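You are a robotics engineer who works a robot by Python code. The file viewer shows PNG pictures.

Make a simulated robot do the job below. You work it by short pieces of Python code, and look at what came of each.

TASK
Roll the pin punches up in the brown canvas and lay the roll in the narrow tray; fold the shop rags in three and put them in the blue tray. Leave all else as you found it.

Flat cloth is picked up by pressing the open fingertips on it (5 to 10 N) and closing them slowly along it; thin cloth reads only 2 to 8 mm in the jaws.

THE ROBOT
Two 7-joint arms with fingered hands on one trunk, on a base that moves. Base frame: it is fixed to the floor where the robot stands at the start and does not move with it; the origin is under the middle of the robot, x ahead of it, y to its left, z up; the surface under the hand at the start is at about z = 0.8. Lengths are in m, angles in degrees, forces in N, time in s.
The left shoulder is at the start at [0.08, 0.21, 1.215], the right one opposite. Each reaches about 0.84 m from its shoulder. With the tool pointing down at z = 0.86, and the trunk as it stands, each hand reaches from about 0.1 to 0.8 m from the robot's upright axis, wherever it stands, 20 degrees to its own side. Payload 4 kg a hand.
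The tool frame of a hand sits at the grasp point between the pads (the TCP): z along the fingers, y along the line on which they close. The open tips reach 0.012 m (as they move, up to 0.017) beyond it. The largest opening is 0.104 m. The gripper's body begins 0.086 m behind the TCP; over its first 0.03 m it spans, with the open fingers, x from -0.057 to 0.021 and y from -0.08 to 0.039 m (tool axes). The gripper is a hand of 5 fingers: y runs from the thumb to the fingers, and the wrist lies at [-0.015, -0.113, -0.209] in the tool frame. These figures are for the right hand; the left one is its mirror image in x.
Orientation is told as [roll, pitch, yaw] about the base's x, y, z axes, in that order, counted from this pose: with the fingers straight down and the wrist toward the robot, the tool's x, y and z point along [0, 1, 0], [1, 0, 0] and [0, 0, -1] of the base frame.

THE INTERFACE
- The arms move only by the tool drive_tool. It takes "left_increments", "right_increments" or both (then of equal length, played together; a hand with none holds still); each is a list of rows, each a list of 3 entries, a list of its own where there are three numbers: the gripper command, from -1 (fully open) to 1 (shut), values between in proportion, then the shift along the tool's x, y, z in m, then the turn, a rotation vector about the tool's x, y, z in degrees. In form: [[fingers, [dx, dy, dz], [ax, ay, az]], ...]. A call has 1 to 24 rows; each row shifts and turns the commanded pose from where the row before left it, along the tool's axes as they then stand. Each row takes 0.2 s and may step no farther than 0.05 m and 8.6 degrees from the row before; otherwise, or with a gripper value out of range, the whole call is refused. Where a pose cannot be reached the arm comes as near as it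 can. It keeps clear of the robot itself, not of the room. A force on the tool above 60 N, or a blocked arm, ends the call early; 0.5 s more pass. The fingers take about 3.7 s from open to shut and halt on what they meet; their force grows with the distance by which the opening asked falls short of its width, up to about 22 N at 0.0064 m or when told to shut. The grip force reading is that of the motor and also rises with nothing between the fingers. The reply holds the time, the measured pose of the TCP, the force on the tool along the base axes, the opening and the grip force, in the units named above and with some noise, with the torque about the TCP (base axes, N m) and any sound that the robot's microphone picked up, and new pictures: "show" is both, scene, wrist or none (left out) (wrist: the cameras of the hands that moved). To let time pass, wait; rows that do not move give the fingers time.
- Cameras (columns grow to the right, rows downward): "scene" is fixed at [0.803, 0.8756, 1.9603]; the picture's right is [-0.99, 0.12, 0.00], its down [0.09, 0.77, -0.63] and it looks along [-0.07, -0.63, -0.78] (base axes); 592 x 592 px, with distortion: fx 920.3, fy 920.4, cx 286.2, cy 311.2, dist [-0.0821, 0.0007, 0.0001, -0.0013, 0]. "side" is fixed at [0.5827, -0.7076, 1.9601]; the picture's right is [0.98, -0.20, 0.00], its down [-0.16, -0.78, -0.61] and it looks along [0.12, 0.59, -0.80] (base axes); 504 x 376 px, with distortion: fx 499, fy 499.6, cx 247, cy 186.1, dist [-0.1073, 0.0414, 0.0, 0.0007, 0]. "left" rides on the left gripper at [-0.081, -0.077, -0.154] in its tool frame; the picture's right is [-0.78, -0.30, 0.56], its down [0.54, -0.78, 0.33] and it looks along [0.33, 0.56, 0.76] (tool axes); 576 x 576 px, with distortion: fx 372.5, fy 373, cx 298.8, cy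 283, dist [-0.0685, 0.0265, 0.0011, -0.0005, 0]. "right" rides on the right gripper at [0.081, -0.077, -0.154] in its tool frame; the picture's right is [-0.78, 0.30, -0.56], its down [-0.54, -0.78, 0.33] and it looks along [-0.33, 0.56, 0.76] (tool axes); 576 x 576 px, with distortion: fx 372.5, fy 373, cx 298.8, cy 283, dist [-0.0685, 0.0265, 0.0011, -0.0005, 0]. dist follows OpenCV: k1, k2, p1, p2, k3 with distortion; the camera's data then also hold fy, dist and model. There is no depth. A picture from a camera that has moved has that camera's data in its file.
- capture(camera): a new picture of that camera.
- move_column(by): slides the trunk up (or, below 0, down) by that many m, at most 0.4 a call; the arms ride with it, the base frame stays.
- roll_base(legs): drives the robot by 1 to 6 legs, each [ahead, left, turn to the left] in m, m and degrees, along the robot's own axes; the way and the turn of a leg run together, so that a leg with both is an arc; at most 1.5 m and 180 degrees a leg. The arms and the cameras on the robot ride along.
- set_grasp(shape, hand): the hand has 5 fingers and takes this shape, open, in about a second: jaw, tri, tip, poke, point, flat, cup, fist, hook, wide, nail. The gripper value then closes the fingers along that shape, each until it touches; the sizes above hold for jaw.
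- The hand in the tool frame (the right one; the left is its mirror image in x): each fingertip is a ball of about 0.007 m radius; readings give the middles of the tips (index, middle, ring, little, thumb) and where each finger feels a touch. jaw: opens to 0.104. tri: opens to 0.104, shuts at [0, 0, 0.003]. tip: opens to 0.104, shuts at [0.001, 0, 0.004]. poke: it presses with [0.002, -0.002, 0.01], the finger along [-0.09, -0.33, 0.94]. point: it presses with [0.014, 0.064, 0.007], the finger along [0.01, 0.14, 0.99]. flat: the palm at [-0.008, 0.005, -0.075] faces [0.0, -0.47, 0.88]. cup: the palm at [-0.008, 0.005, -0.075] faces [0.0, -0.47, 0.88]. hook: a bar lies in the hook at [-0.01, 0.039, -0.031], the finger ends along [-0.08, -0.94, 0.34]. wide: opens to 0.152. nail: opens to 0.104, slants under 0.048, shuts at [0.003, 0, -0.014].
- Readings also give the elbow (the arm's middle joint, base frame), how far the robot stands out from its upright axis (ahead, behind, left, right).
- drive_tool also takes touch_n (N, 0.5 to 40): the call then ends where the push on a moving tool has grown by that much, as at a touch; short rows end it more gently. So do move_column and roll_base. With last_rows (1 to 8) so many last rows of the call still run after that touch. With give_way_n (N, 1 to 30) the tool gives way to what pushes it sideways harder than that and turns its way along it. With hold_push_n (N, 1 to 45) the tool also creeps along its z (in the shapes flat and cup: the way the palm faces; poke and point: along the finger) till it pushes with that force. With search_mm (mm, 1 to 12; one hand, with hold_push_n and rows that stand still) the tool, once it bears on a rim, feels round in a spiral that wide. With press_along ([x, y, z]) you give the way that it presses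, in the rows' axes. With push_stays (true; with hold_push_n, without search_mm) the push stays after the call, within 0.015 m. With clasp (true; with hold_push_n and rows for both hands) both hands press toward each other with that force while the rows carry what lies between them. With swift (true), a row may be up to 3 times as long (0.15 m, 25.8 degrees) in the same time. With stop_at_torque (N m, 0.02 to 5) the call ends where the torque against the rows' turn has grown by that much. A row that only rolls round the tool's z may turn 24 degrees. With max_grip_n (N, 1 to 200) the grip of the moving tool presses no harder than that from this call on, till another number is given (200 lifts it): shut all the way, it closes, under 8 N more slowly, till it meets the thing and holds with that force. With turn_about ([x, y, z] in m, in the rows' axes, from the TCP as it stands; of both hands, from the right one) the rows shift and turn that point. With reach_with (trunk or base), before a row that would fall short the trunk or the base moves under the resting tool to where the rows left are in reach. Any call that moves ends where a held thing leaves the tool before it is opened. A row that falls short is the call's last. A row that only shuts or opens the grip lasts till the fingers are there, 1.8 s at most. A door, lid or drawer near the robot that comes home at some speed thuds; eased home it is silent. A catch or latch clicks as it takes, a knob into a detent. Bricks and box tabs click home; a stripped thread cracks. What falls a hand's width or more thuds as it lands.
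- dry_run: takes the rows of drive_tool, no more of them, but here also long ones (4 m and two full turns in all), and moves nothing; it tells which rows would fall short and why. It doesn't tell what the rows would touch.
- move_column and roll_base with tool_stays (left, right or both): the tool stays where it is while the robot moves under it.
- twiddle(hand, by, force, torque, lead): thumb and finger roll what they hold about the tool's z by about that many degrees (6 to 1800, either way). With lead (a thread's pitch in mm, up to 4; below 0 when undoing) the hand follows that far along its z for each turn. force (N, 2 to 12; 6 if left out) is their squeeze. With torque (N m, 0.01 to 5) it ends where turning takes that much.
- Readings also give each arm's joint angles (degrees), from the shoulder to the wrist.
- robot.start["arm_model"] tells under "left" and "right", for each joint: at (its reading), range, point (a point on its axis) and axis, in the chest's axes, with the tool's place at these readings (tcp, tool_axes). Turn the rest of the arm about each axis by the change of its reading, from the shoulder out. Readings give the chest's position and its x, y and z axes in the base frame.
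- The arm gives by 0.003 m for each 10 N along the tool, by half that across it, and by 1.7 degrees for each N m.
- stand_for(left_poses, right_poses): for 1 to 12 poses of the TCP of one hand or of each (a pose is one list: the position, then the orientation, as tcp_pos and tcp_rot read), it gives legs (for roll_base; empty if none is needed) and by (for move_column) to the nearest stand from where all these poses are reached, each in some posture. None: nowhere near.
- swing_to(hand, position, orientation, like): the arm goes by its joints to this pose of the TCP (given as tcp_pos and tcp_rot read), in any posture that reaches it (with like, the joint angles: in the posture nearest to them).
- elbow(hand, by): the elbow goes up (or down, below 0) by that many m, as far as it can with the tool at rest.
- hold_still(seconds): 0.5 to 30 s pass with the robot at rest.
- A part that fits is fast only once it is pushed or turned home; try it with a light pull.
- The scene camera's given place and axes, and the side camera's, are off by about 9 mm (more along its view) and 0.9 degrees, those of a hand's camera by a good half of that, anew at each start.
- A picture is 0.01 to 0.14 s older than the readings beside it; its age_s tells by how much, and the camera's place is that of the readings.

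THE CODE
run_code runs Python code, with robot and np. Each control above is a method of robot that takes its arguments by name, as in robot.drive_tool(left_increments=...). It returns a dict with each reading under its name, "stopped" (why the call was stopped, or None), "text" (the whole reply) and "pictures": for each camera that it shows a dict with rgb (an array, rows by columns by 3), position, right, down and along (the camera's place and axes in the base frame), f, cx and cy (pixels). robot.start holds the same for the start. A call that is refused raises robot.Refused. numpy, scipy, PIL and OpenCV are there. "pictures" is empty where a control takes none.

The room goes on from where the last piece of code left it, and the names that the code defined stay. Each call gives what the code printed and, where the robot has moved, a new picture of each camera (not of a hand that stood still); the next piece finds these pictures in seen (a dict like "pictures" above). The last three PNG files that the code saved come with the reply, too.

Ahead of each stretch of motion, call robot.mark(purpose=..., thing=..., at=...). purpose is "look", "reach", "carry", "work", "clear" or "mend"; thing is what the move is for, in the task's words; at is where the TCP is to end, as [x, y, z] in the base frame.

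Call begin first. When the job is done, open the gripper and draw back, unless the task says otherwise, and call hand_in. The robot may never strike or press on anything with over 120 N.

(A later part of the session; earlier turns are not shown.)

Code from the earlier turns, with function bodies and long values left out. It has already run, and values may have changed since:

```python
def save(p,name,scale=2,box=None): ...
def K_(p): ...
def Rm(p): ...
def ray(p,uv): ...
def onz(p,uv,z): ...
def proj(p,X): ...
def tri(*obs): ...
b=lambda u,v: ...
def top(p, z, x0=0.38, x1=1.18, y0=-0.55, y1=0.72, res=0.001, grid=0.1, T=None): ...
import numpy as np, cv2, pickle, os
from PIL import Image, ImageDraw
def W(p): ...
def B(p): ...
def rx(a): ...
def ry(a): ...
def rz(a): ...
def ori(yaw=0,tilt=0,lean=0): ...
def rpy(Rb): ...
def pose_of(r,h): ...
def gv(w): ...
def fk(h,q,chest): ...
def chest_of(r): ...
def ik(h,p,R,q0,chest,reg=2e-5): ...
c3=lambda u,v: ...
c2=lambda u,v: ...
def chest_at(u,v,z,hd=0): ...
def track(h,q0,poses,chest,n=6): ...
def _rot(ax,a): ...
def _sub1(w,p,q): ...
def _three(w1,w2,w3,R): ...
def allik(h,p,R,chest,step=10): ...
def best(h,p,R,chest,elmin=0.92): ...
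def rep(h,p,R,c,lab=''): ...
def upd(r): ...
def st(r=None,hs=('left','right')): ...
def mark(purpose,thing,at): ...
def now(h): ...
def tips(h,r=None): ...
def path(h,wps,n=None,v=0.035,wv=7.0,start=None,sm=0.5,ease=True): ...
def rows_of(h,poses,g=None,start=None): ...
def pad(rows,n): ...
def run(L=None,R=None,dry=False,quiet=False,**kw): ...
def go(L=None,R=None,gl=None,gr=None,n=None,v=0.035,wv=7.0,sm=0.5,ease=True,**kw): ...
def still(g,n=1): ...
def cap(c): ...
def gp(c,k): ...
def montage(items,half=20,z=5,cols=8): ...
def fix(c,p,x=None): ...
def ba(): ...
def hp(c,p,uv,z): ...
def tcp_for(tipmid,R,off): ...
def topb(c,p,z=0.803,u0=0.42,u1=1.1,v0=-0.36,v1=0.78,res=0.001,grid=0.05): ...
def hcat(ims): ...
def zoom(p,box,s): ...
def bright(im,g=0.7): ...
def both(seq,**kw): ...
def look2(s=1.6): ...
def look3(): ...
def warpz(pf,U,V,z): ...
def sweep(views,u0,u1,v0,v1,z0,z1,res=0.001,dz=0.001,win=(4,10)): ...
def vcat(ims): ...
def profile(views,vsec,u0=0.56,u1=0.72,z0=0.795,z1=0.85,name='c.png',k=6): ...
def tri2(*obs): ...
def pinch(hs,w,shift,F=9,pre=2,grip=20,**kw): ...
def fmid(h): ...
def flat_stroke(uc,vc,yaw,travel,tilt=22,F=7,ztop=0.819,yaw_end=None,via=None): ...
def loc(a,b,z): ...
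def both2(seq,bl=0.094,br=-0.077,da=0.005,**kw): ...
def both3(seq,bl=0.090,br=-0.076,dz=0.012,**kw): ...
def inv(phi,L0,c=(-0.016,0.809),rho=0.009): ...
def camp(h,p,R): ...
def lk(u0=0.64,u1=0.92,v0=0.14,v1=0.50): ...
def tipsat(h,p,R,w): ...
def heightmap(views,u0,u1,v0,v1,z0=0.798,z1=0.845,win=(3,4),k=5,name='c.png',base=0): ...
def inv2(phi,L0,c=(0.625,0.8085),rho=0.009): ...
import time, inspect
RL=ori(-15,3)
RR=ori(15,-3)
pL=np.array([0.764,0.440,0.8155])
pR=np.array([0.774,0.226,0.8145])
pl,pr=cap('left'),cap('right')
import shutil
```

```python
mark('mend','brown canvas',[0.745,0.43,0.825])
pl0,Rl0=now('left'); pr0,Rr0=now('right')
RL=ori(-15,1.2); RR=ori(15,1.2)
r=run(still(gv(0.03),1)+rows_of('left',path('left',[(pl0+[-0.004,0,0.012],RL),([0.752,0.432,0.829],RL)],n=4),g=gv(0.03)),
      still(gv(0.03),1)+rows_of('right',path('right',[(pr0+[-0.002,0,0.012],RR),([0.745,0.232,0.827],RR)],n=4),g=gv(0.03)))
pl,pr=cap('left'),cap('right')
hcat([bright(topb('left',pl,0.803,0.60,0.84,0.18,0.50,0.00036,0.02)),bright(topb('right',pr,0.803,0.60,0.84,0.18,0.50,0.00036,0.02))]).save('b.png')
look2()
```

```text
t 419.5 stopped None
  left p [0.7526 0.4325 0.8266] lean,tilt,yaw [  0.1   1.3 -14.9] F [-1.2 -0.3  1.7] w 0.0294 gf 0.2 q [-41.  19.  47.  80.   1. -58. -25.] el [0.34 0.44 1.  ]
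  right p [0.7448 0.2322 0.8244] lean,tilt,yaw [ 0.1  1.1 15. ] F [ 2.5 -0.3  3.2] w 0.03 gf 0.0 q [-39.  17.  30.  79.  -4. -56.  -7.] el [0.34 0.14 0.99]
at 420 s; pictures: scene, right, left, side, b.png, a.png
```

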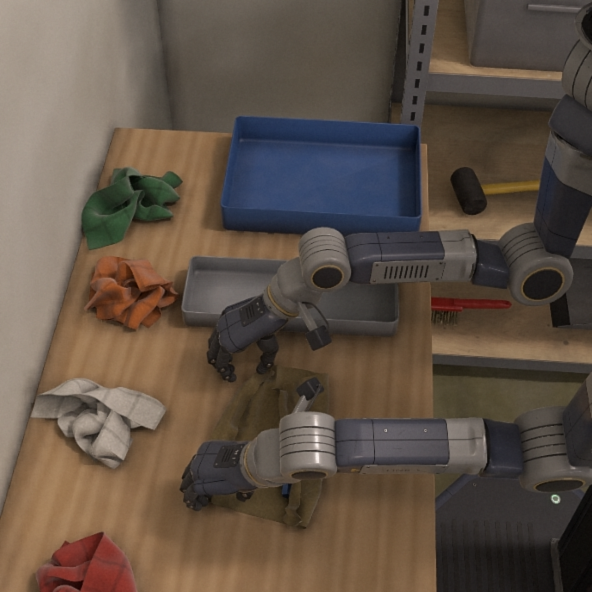

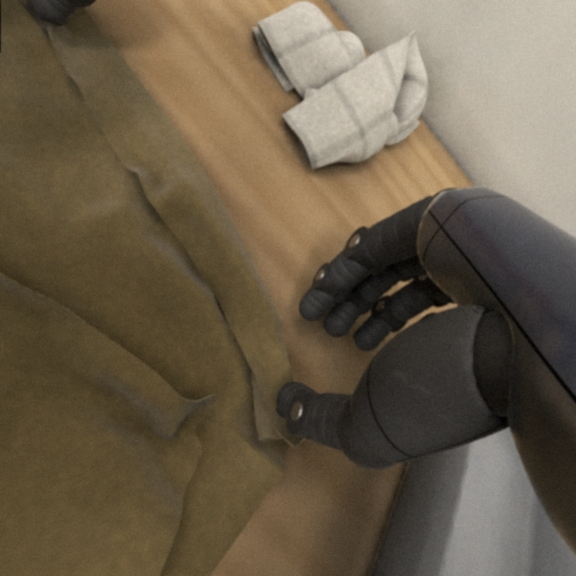

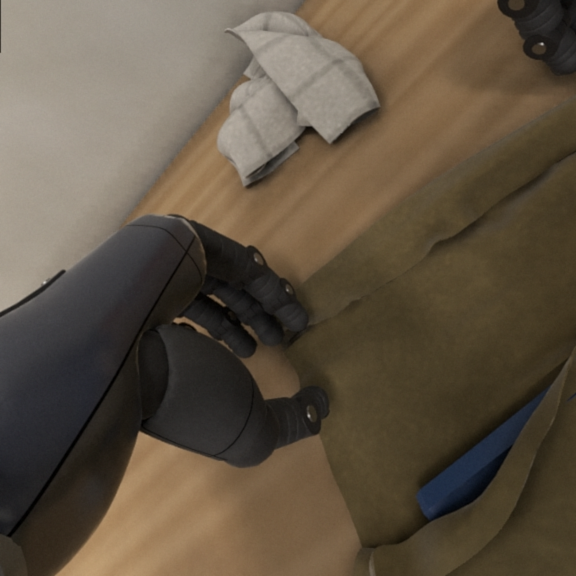

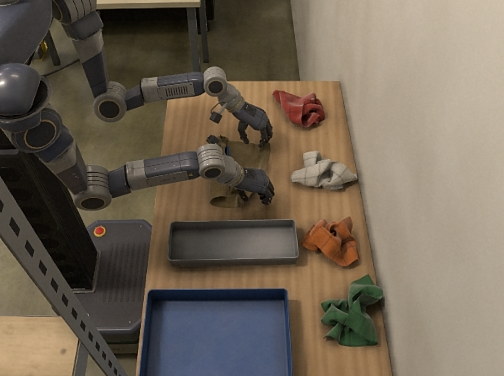

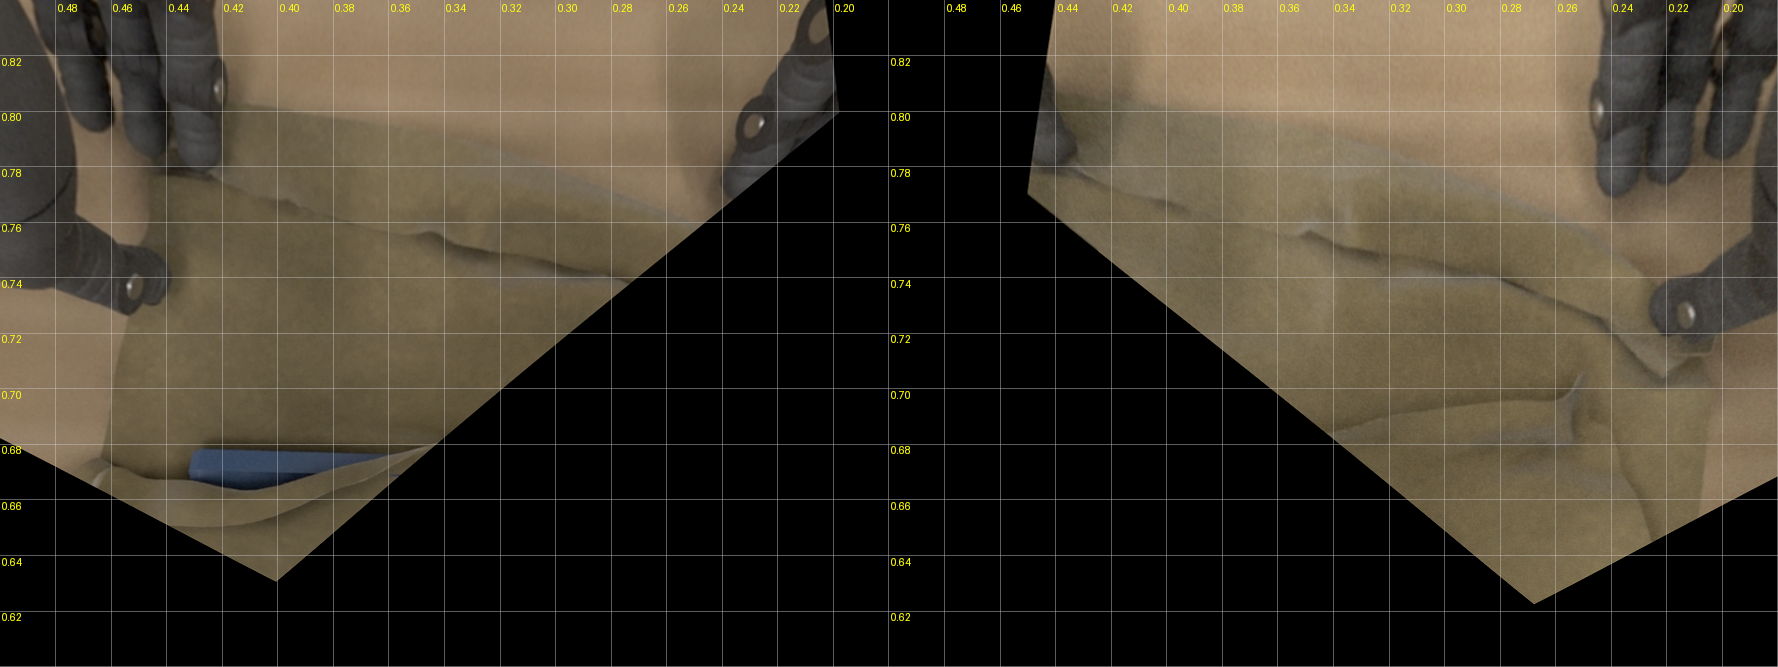

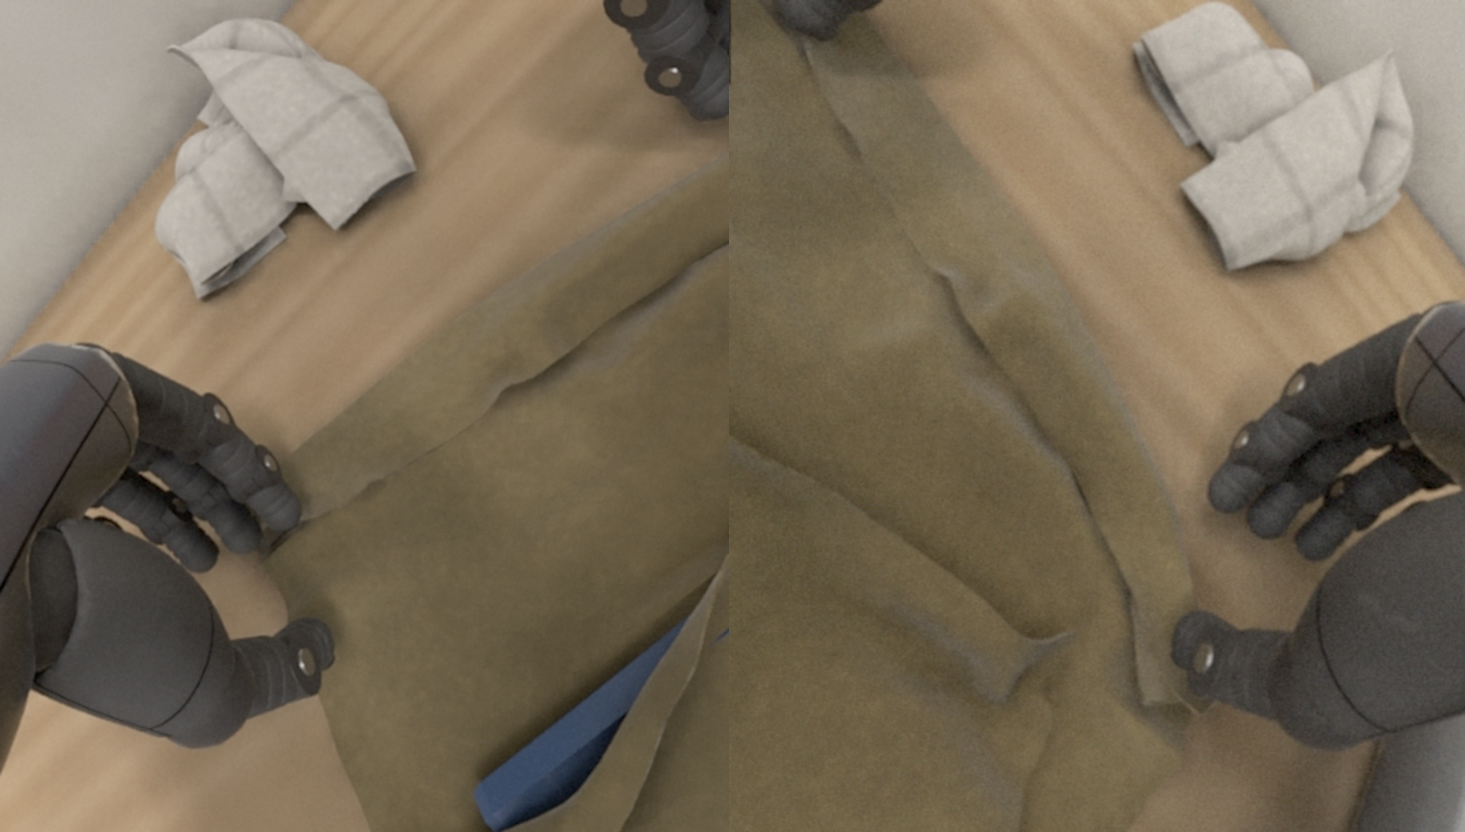

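```python
pl,pr=cap('left'),cap('right'); ps,pc=cap('side'),cap('scene')
hcat([bright(zoom(pr,(180,300,380,500),4.5)),bright(zoom(ps,(200,165,290,225),10))]).save('a.png')
hcat([bright(zoom(pc,(195,330,345,450),6)),bright(zoom(pl,(220,250,420,450),4))]).save('b.png')
print(tips('right'),tips('left'))
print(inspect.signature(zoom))
```

```text
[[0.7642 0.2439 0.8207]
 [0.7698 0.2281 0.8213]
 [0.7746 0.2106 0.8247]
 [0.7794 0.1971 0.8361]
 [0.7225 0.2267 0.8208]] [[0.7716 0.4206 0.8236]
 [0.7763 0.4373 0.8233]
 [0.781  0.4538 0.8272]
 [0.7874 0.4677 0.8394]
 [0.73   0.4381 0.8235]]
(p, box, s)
at 420 s; pictures: a.png, b.png
```

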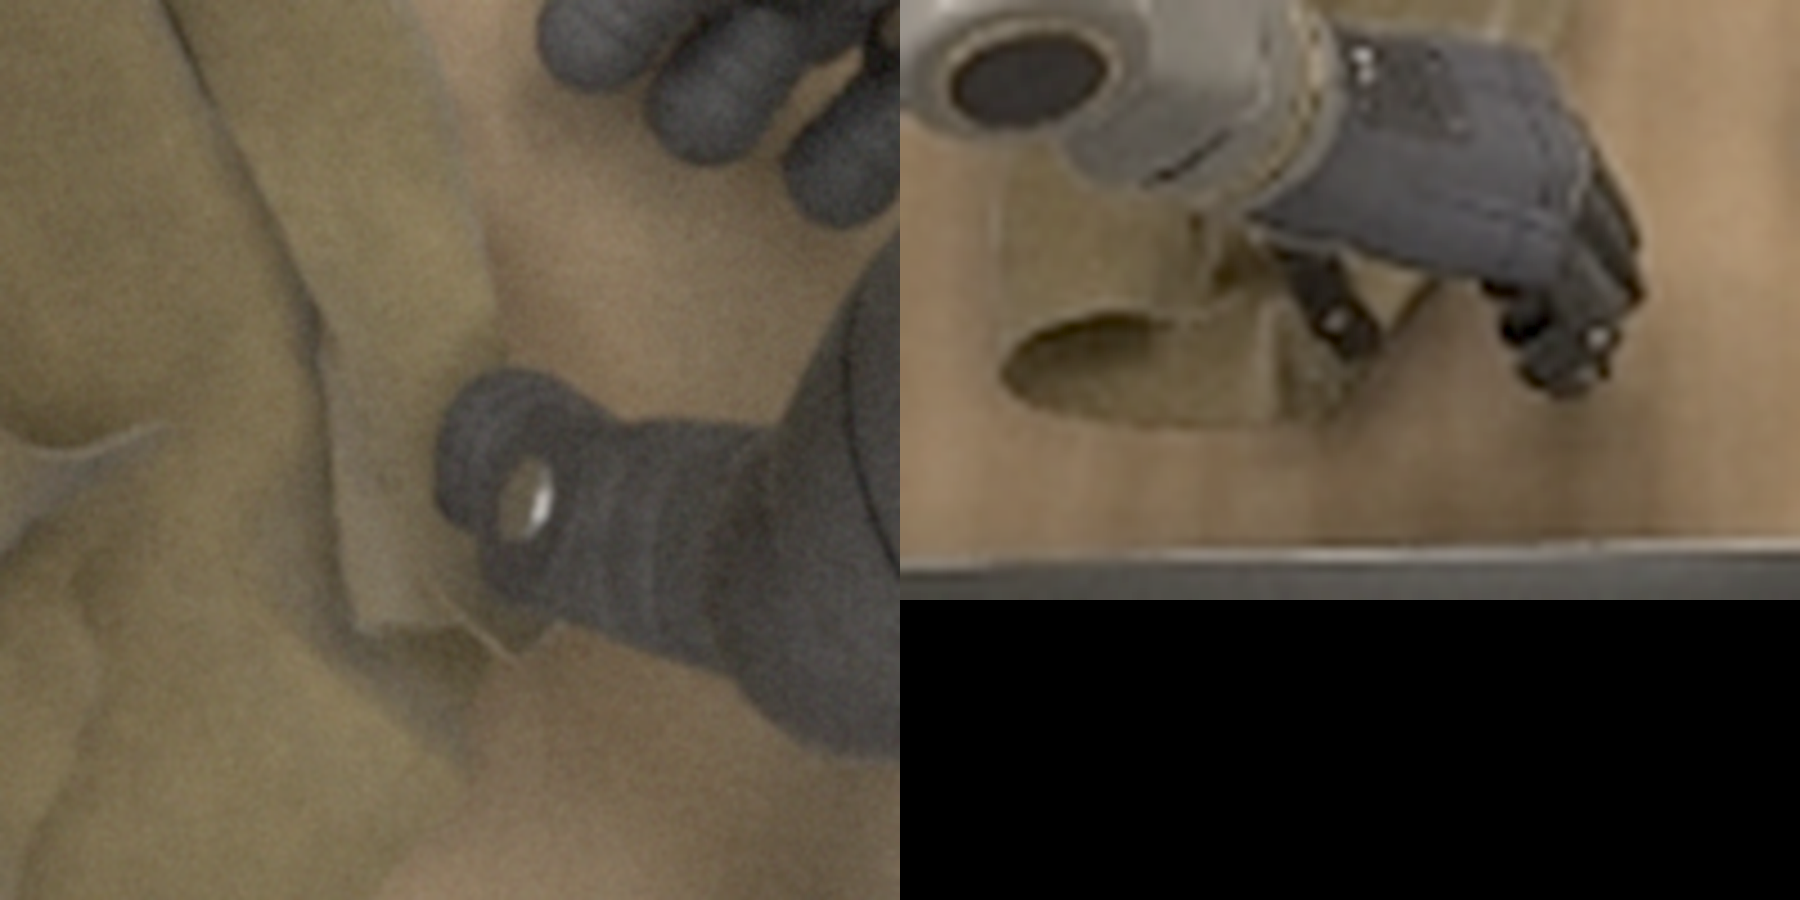

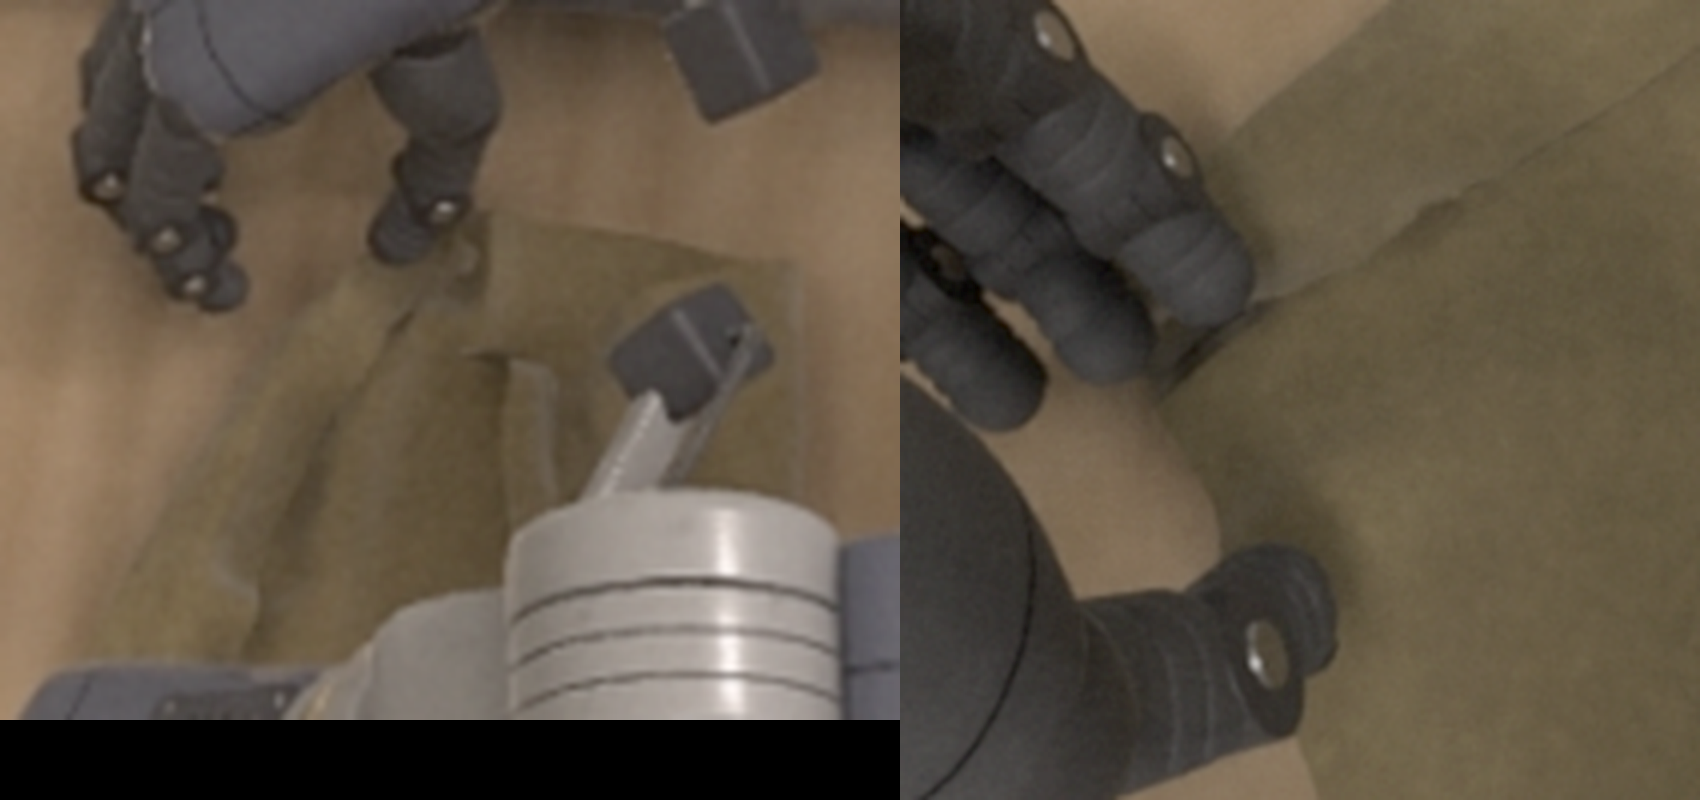

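```python
def avg(c,n=6):
    ps=[cap(c) for _ in range(n)]; p=dict(ps[-1]); p['rgb']=np.mean([q['rgb'].astype(float) for q in ps],0).round().astype(np.uint8); return p
pr,pc,ps=avg('right'),avg('scene'),avg('side',8)
print(tri2(('right',pr,(259.6,440)),('scene',pc,(273.3,375))))
print(tri2(('right',pr,(284.4,472.2)),('scene',pc,(276.7,365.8))))
for z in (0.803,0.81,0.817): print(z,hp('right',pr,(259.6,440),z),hp('right',pr,(295.6,446.7),z),hp('right',pr,(251,377),z))
def enh(im,lo=1,hi=99.5):
    a=np.asarray(im).astype(float); l,h=np.percentile(a,lo),np.percentile(a,hi); return Image.fromarray((np.clip((a-l)/(h-l),0,1)*255).astype(np.uint8))
hcat([enh(zoom(pr,(200,340,340,490),5.5)),enh(zoom(pc,(240,350,300,400),16))]).save('a.png')
hcat([enh(topb(c,p,0.808,0.66,0.77,0.19,0.29,0.00017,0.01)) for c,p in (('right',pr),('scene',pc),('side',ps))]).save('b.png')
```

```text
(array([0.7043, 0.2211, 0.8013]), [0.0007, 0.0007])
(array([0.7004, 0.2034, 0.8021]), [0.0013, 0.0013])
0.803 [0.7043 0.2212 0.803 ] [0.7133 0.204  0.803 ] [0.7233 0.2419 0.803 ]
0.81 [0.702  0.2242 0.81  ] [0.7106 0.2077 0.81  ] [0.7201 0.2439 0.81  ]
0.817 [0.6997 0.2271 0.817 ] [0.7079 0.2113 0.817 ] [0.717  0.2459 0.817 ]
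at 420 s; pictures: a.png, b.png
```

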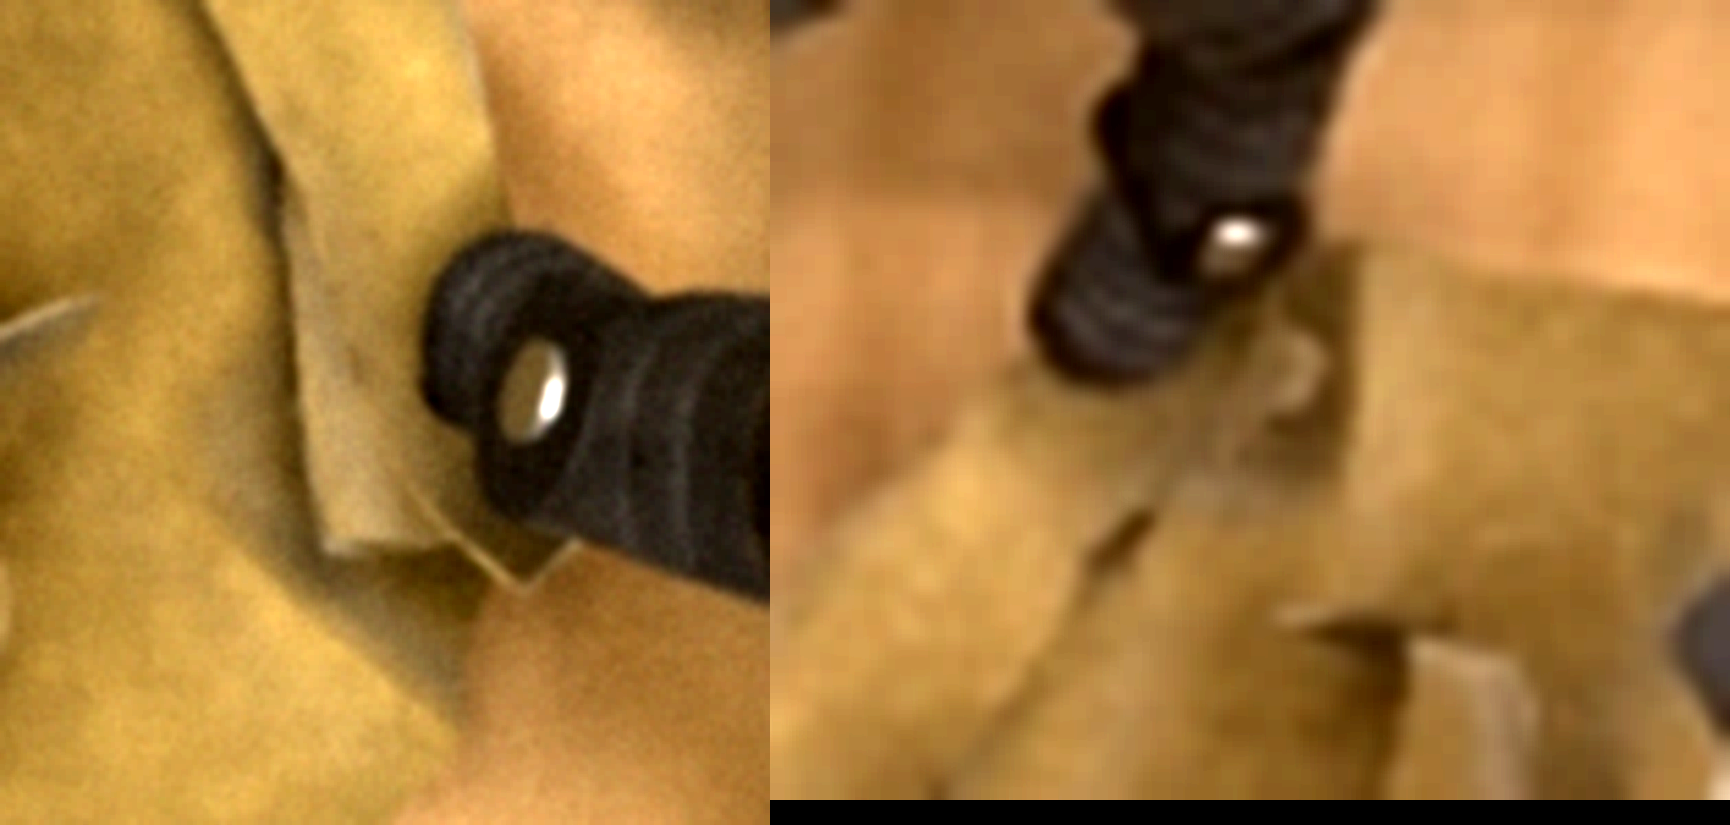

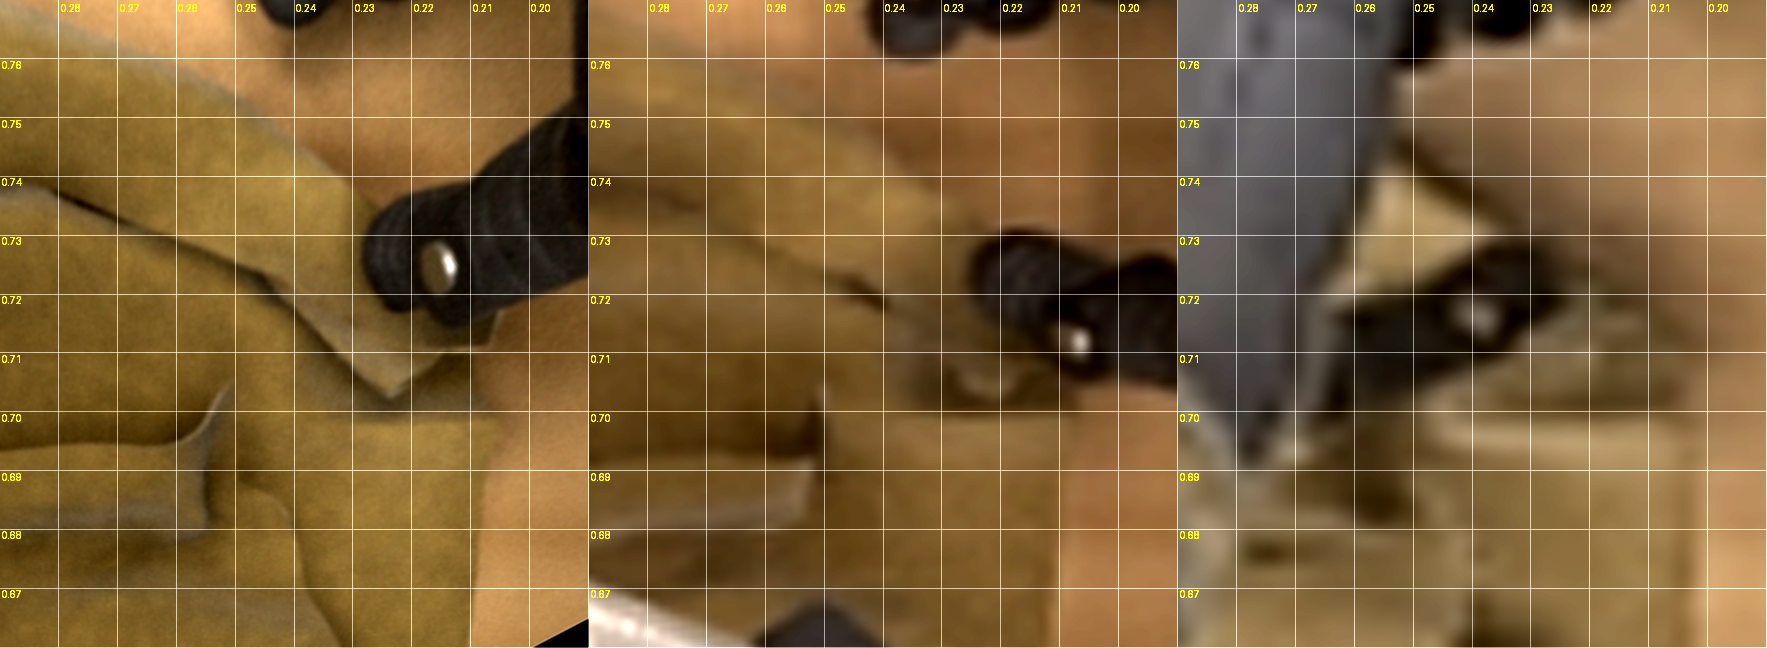

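```python
RL=ori(-15,1.0); RR=ori(32,0)
pL=np.array([0.7495,0.399,0.8145]); pR=np.array([0.735,0.222,0.845])
print(camp('left',pL,RL),camp('right',pR,RR)); print(tipsat('left',pL,RL,0.03))
mark('mend','brown canvas',pL)
r=go(L=[(pL+[0,0.004,0.012],RL),(pL,RL)],R=[(pR,RR)],v=0.018,quiet=True)
r=run(still(gv(0.03),2),None,hold_push_n=9); print(tips('left'))
def spread(h,w0,w1,n):
    rows=[]
    for i in range(1,n+1):
        rows.append([gv(w0+(w1-w0)*i/n),[0,(w1-w0)/2/n,0],[0,0,0]])
    return rows
look2()
```

```text
[0.6516 0.3414 0.9671] [0.6268 0.2499 0.999 ]
[[0.7693 0.3875 0.8109]
 [0.7737 0.4039 0.8104]
 [0.779  0.4201 0.8149]
 [0.7846 0.4341 0.8269]
 [0.7273 0.4049 0.8111]]
t 421.3 stopped None
  left p [0.7489 0.399  0.8124] lean,tilt,yaw [ -0.1   0.9 -15. ] F [-3.1  0.2  5. ] w 0.0294 gf 0.1 q [-45.  19.  46.  78.  -2. -54. -18.] el [0.34 0.44 1.  ]
[[0.7679 0.387  0.8092]
 [0.7726 0.4037 0.8089]
 [0.7774 0.4202 0.8128]
 [0.7839 0.4341 0.8249]
 [0.7264 0.4046 0.8094]]
at 421 s; pictures: scene, right, left, side, a.png
```

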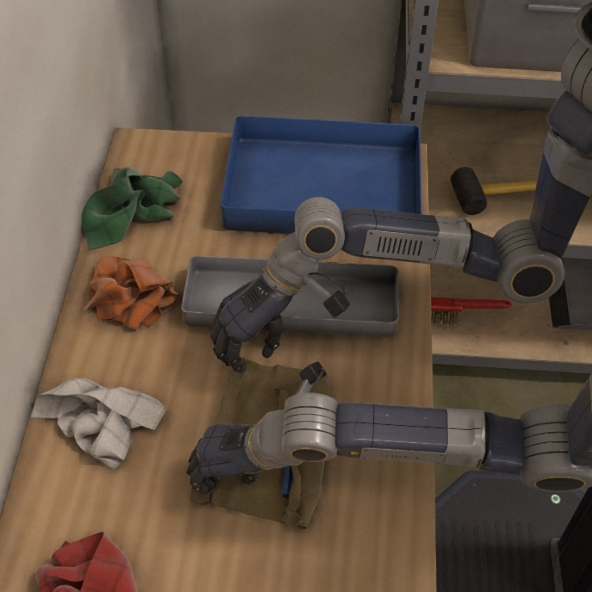

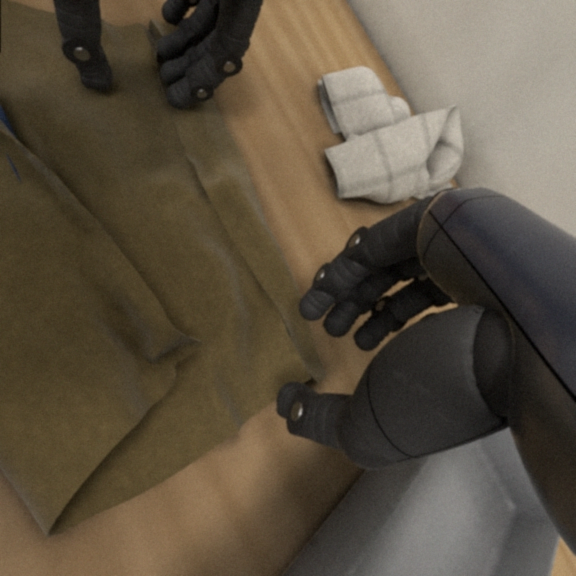

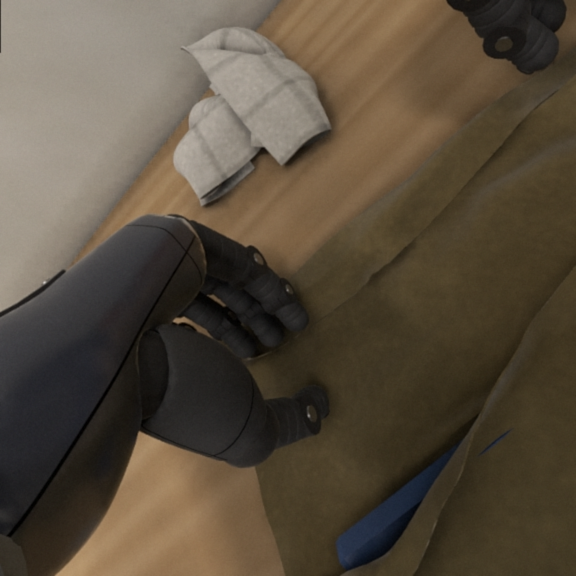

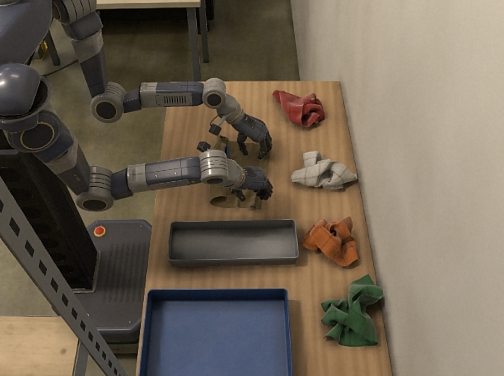

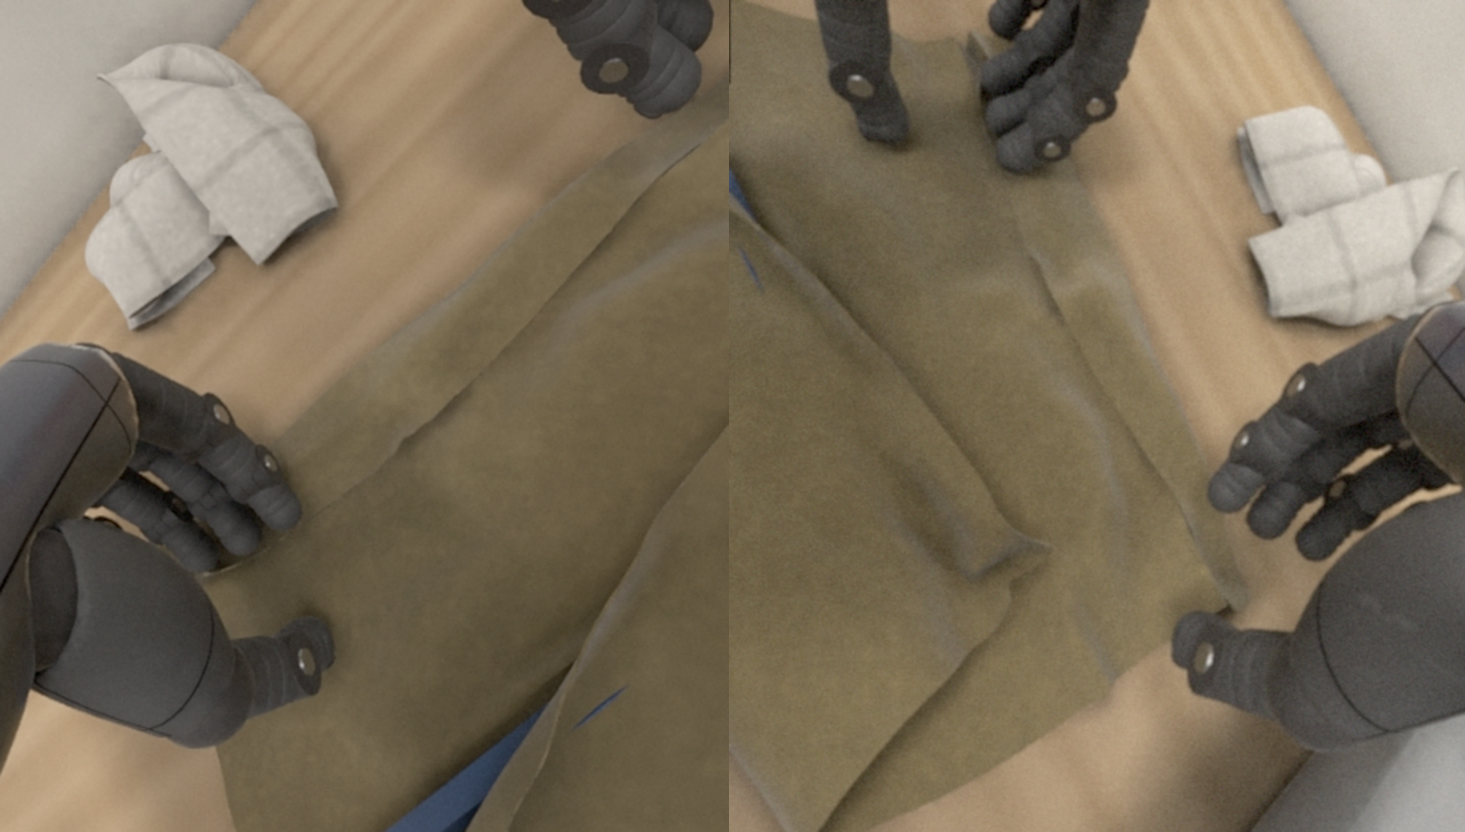

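```python
pr0_=avg('right',4)
r=run(still(gv(0.03),1)+spread('left',0.03,0.054,4)+still(gv(0.054),1),None,hold_push_n=9); print(tips('left'))
pl,pr=cap('left'),avg('right',4)
hcat([enh(zoom(pr0_,(40,0,280,200),3.7)),enh(zoom(pr,(40,0,280,200),3.7))]).save('b.png')
look2()
```

```text
t 423.0 stopped None
  left p [0.7613 0.3955 0.8118] lean,tilt,yaw [ -0.1   0.9 -14.9] F [-3.6  1.8  7.7] w 0.0559 gf 8.8 q [-43.  21.  46.  74.  -3. -54. -19.] el [0.35 0.43 1.  ]
  > left_touch: [-, -, -, -, [-0.004, -0.0423, 0.011]]
[[0.7929 0.3806 0.8086]
 [0.7966 0.3974 0.8081]
 [0.7976 0.4144 0.8119]
 [0.804  0.4286 0.8241]
 [0.7237 0.4054 0.8086]]
at 424 s; pictures: scene, left, side, b.png, a.png
```

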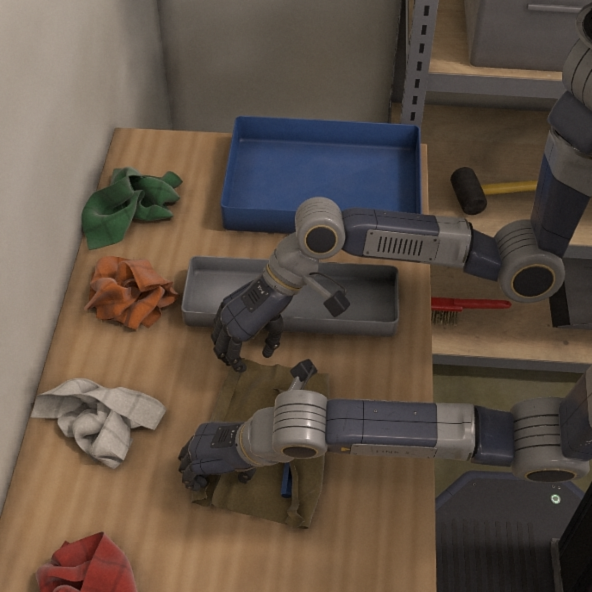

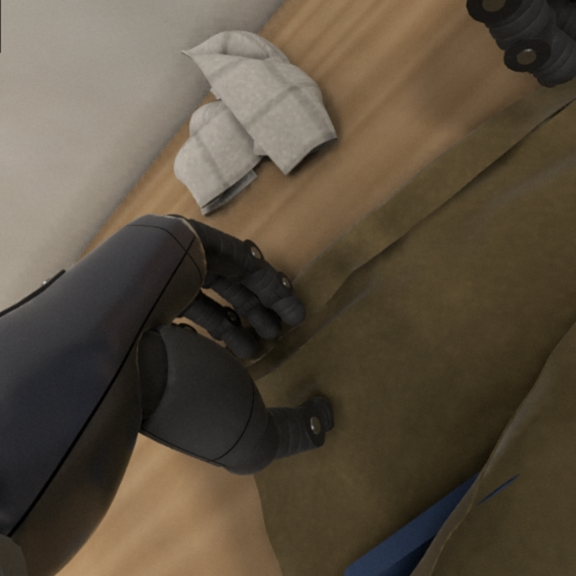

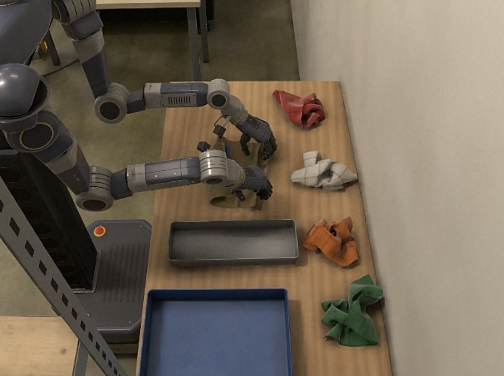

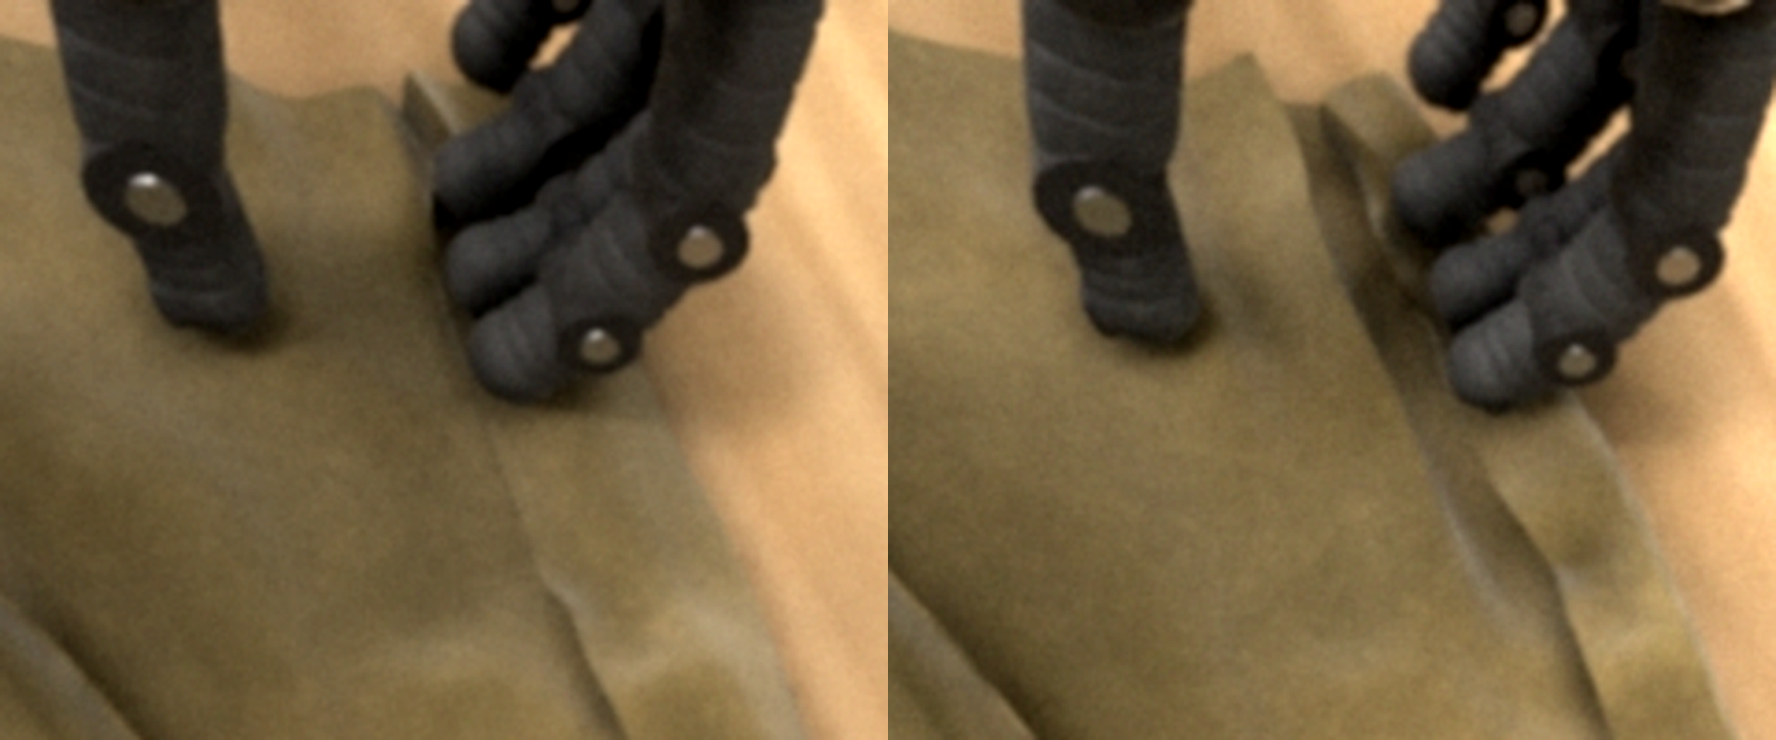

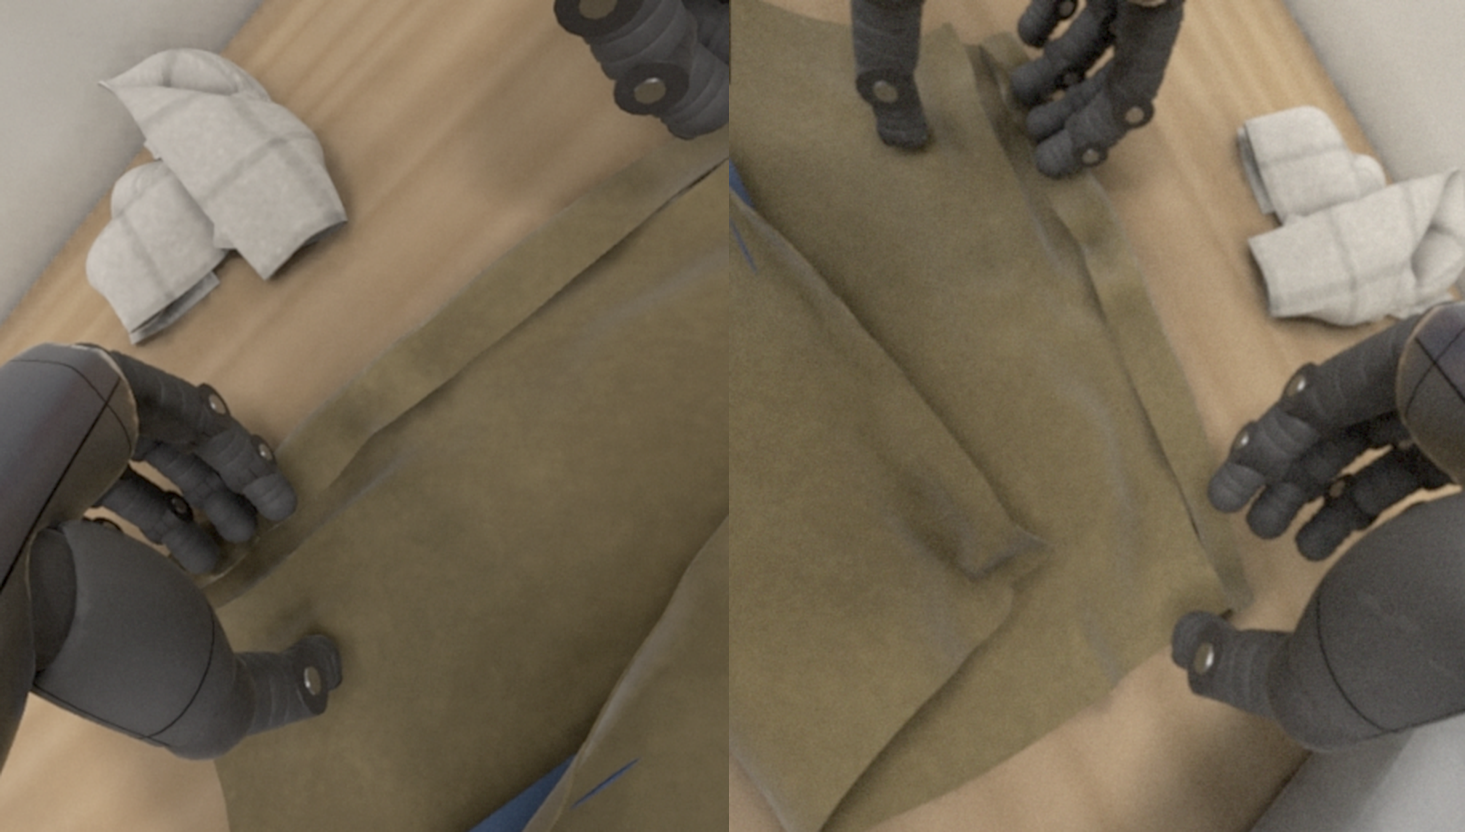

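```python
r=run(spread('left',0.054,0.086,5)+still(gv(0.086),1),None,hold_push_n=9); print(tips('left'))
pl,pr=cap('left'),avg('right',4)
hcat([enh(zoom(pr,(40,0,300,220),3.4)),bright(topb('right',pr,0.803,0.60,0.86,0.18,0.50,0.00036,0.02))]).save('b.png')
look2()
```

```text
t 425.5 stopped None
  left p [0.7762 0.3925 0.8105] lean,tilt,yaw [ -0.2   1.  -14.9] F [-4.4 -0.5  6.8] w 0.0907 gf 17.9 q [-41.  24.  45.  71.  -4. -52. -20.] el [0.36 0.43 1.01]
  > left_touch: [-, -, -, -, [-0.0006, -0.0567, 0.0103]]
[[0.8225 0.3745 0.8076]
 [0.832  0.3883 0.8079]
 [0.8303 0.4057 0.8114]
 [0.8348 0.4214 0.8276]
 [0.7227 0.4072 0.8073]]
at 426 s; pictures: scene, left, side, b.png, a.png
```

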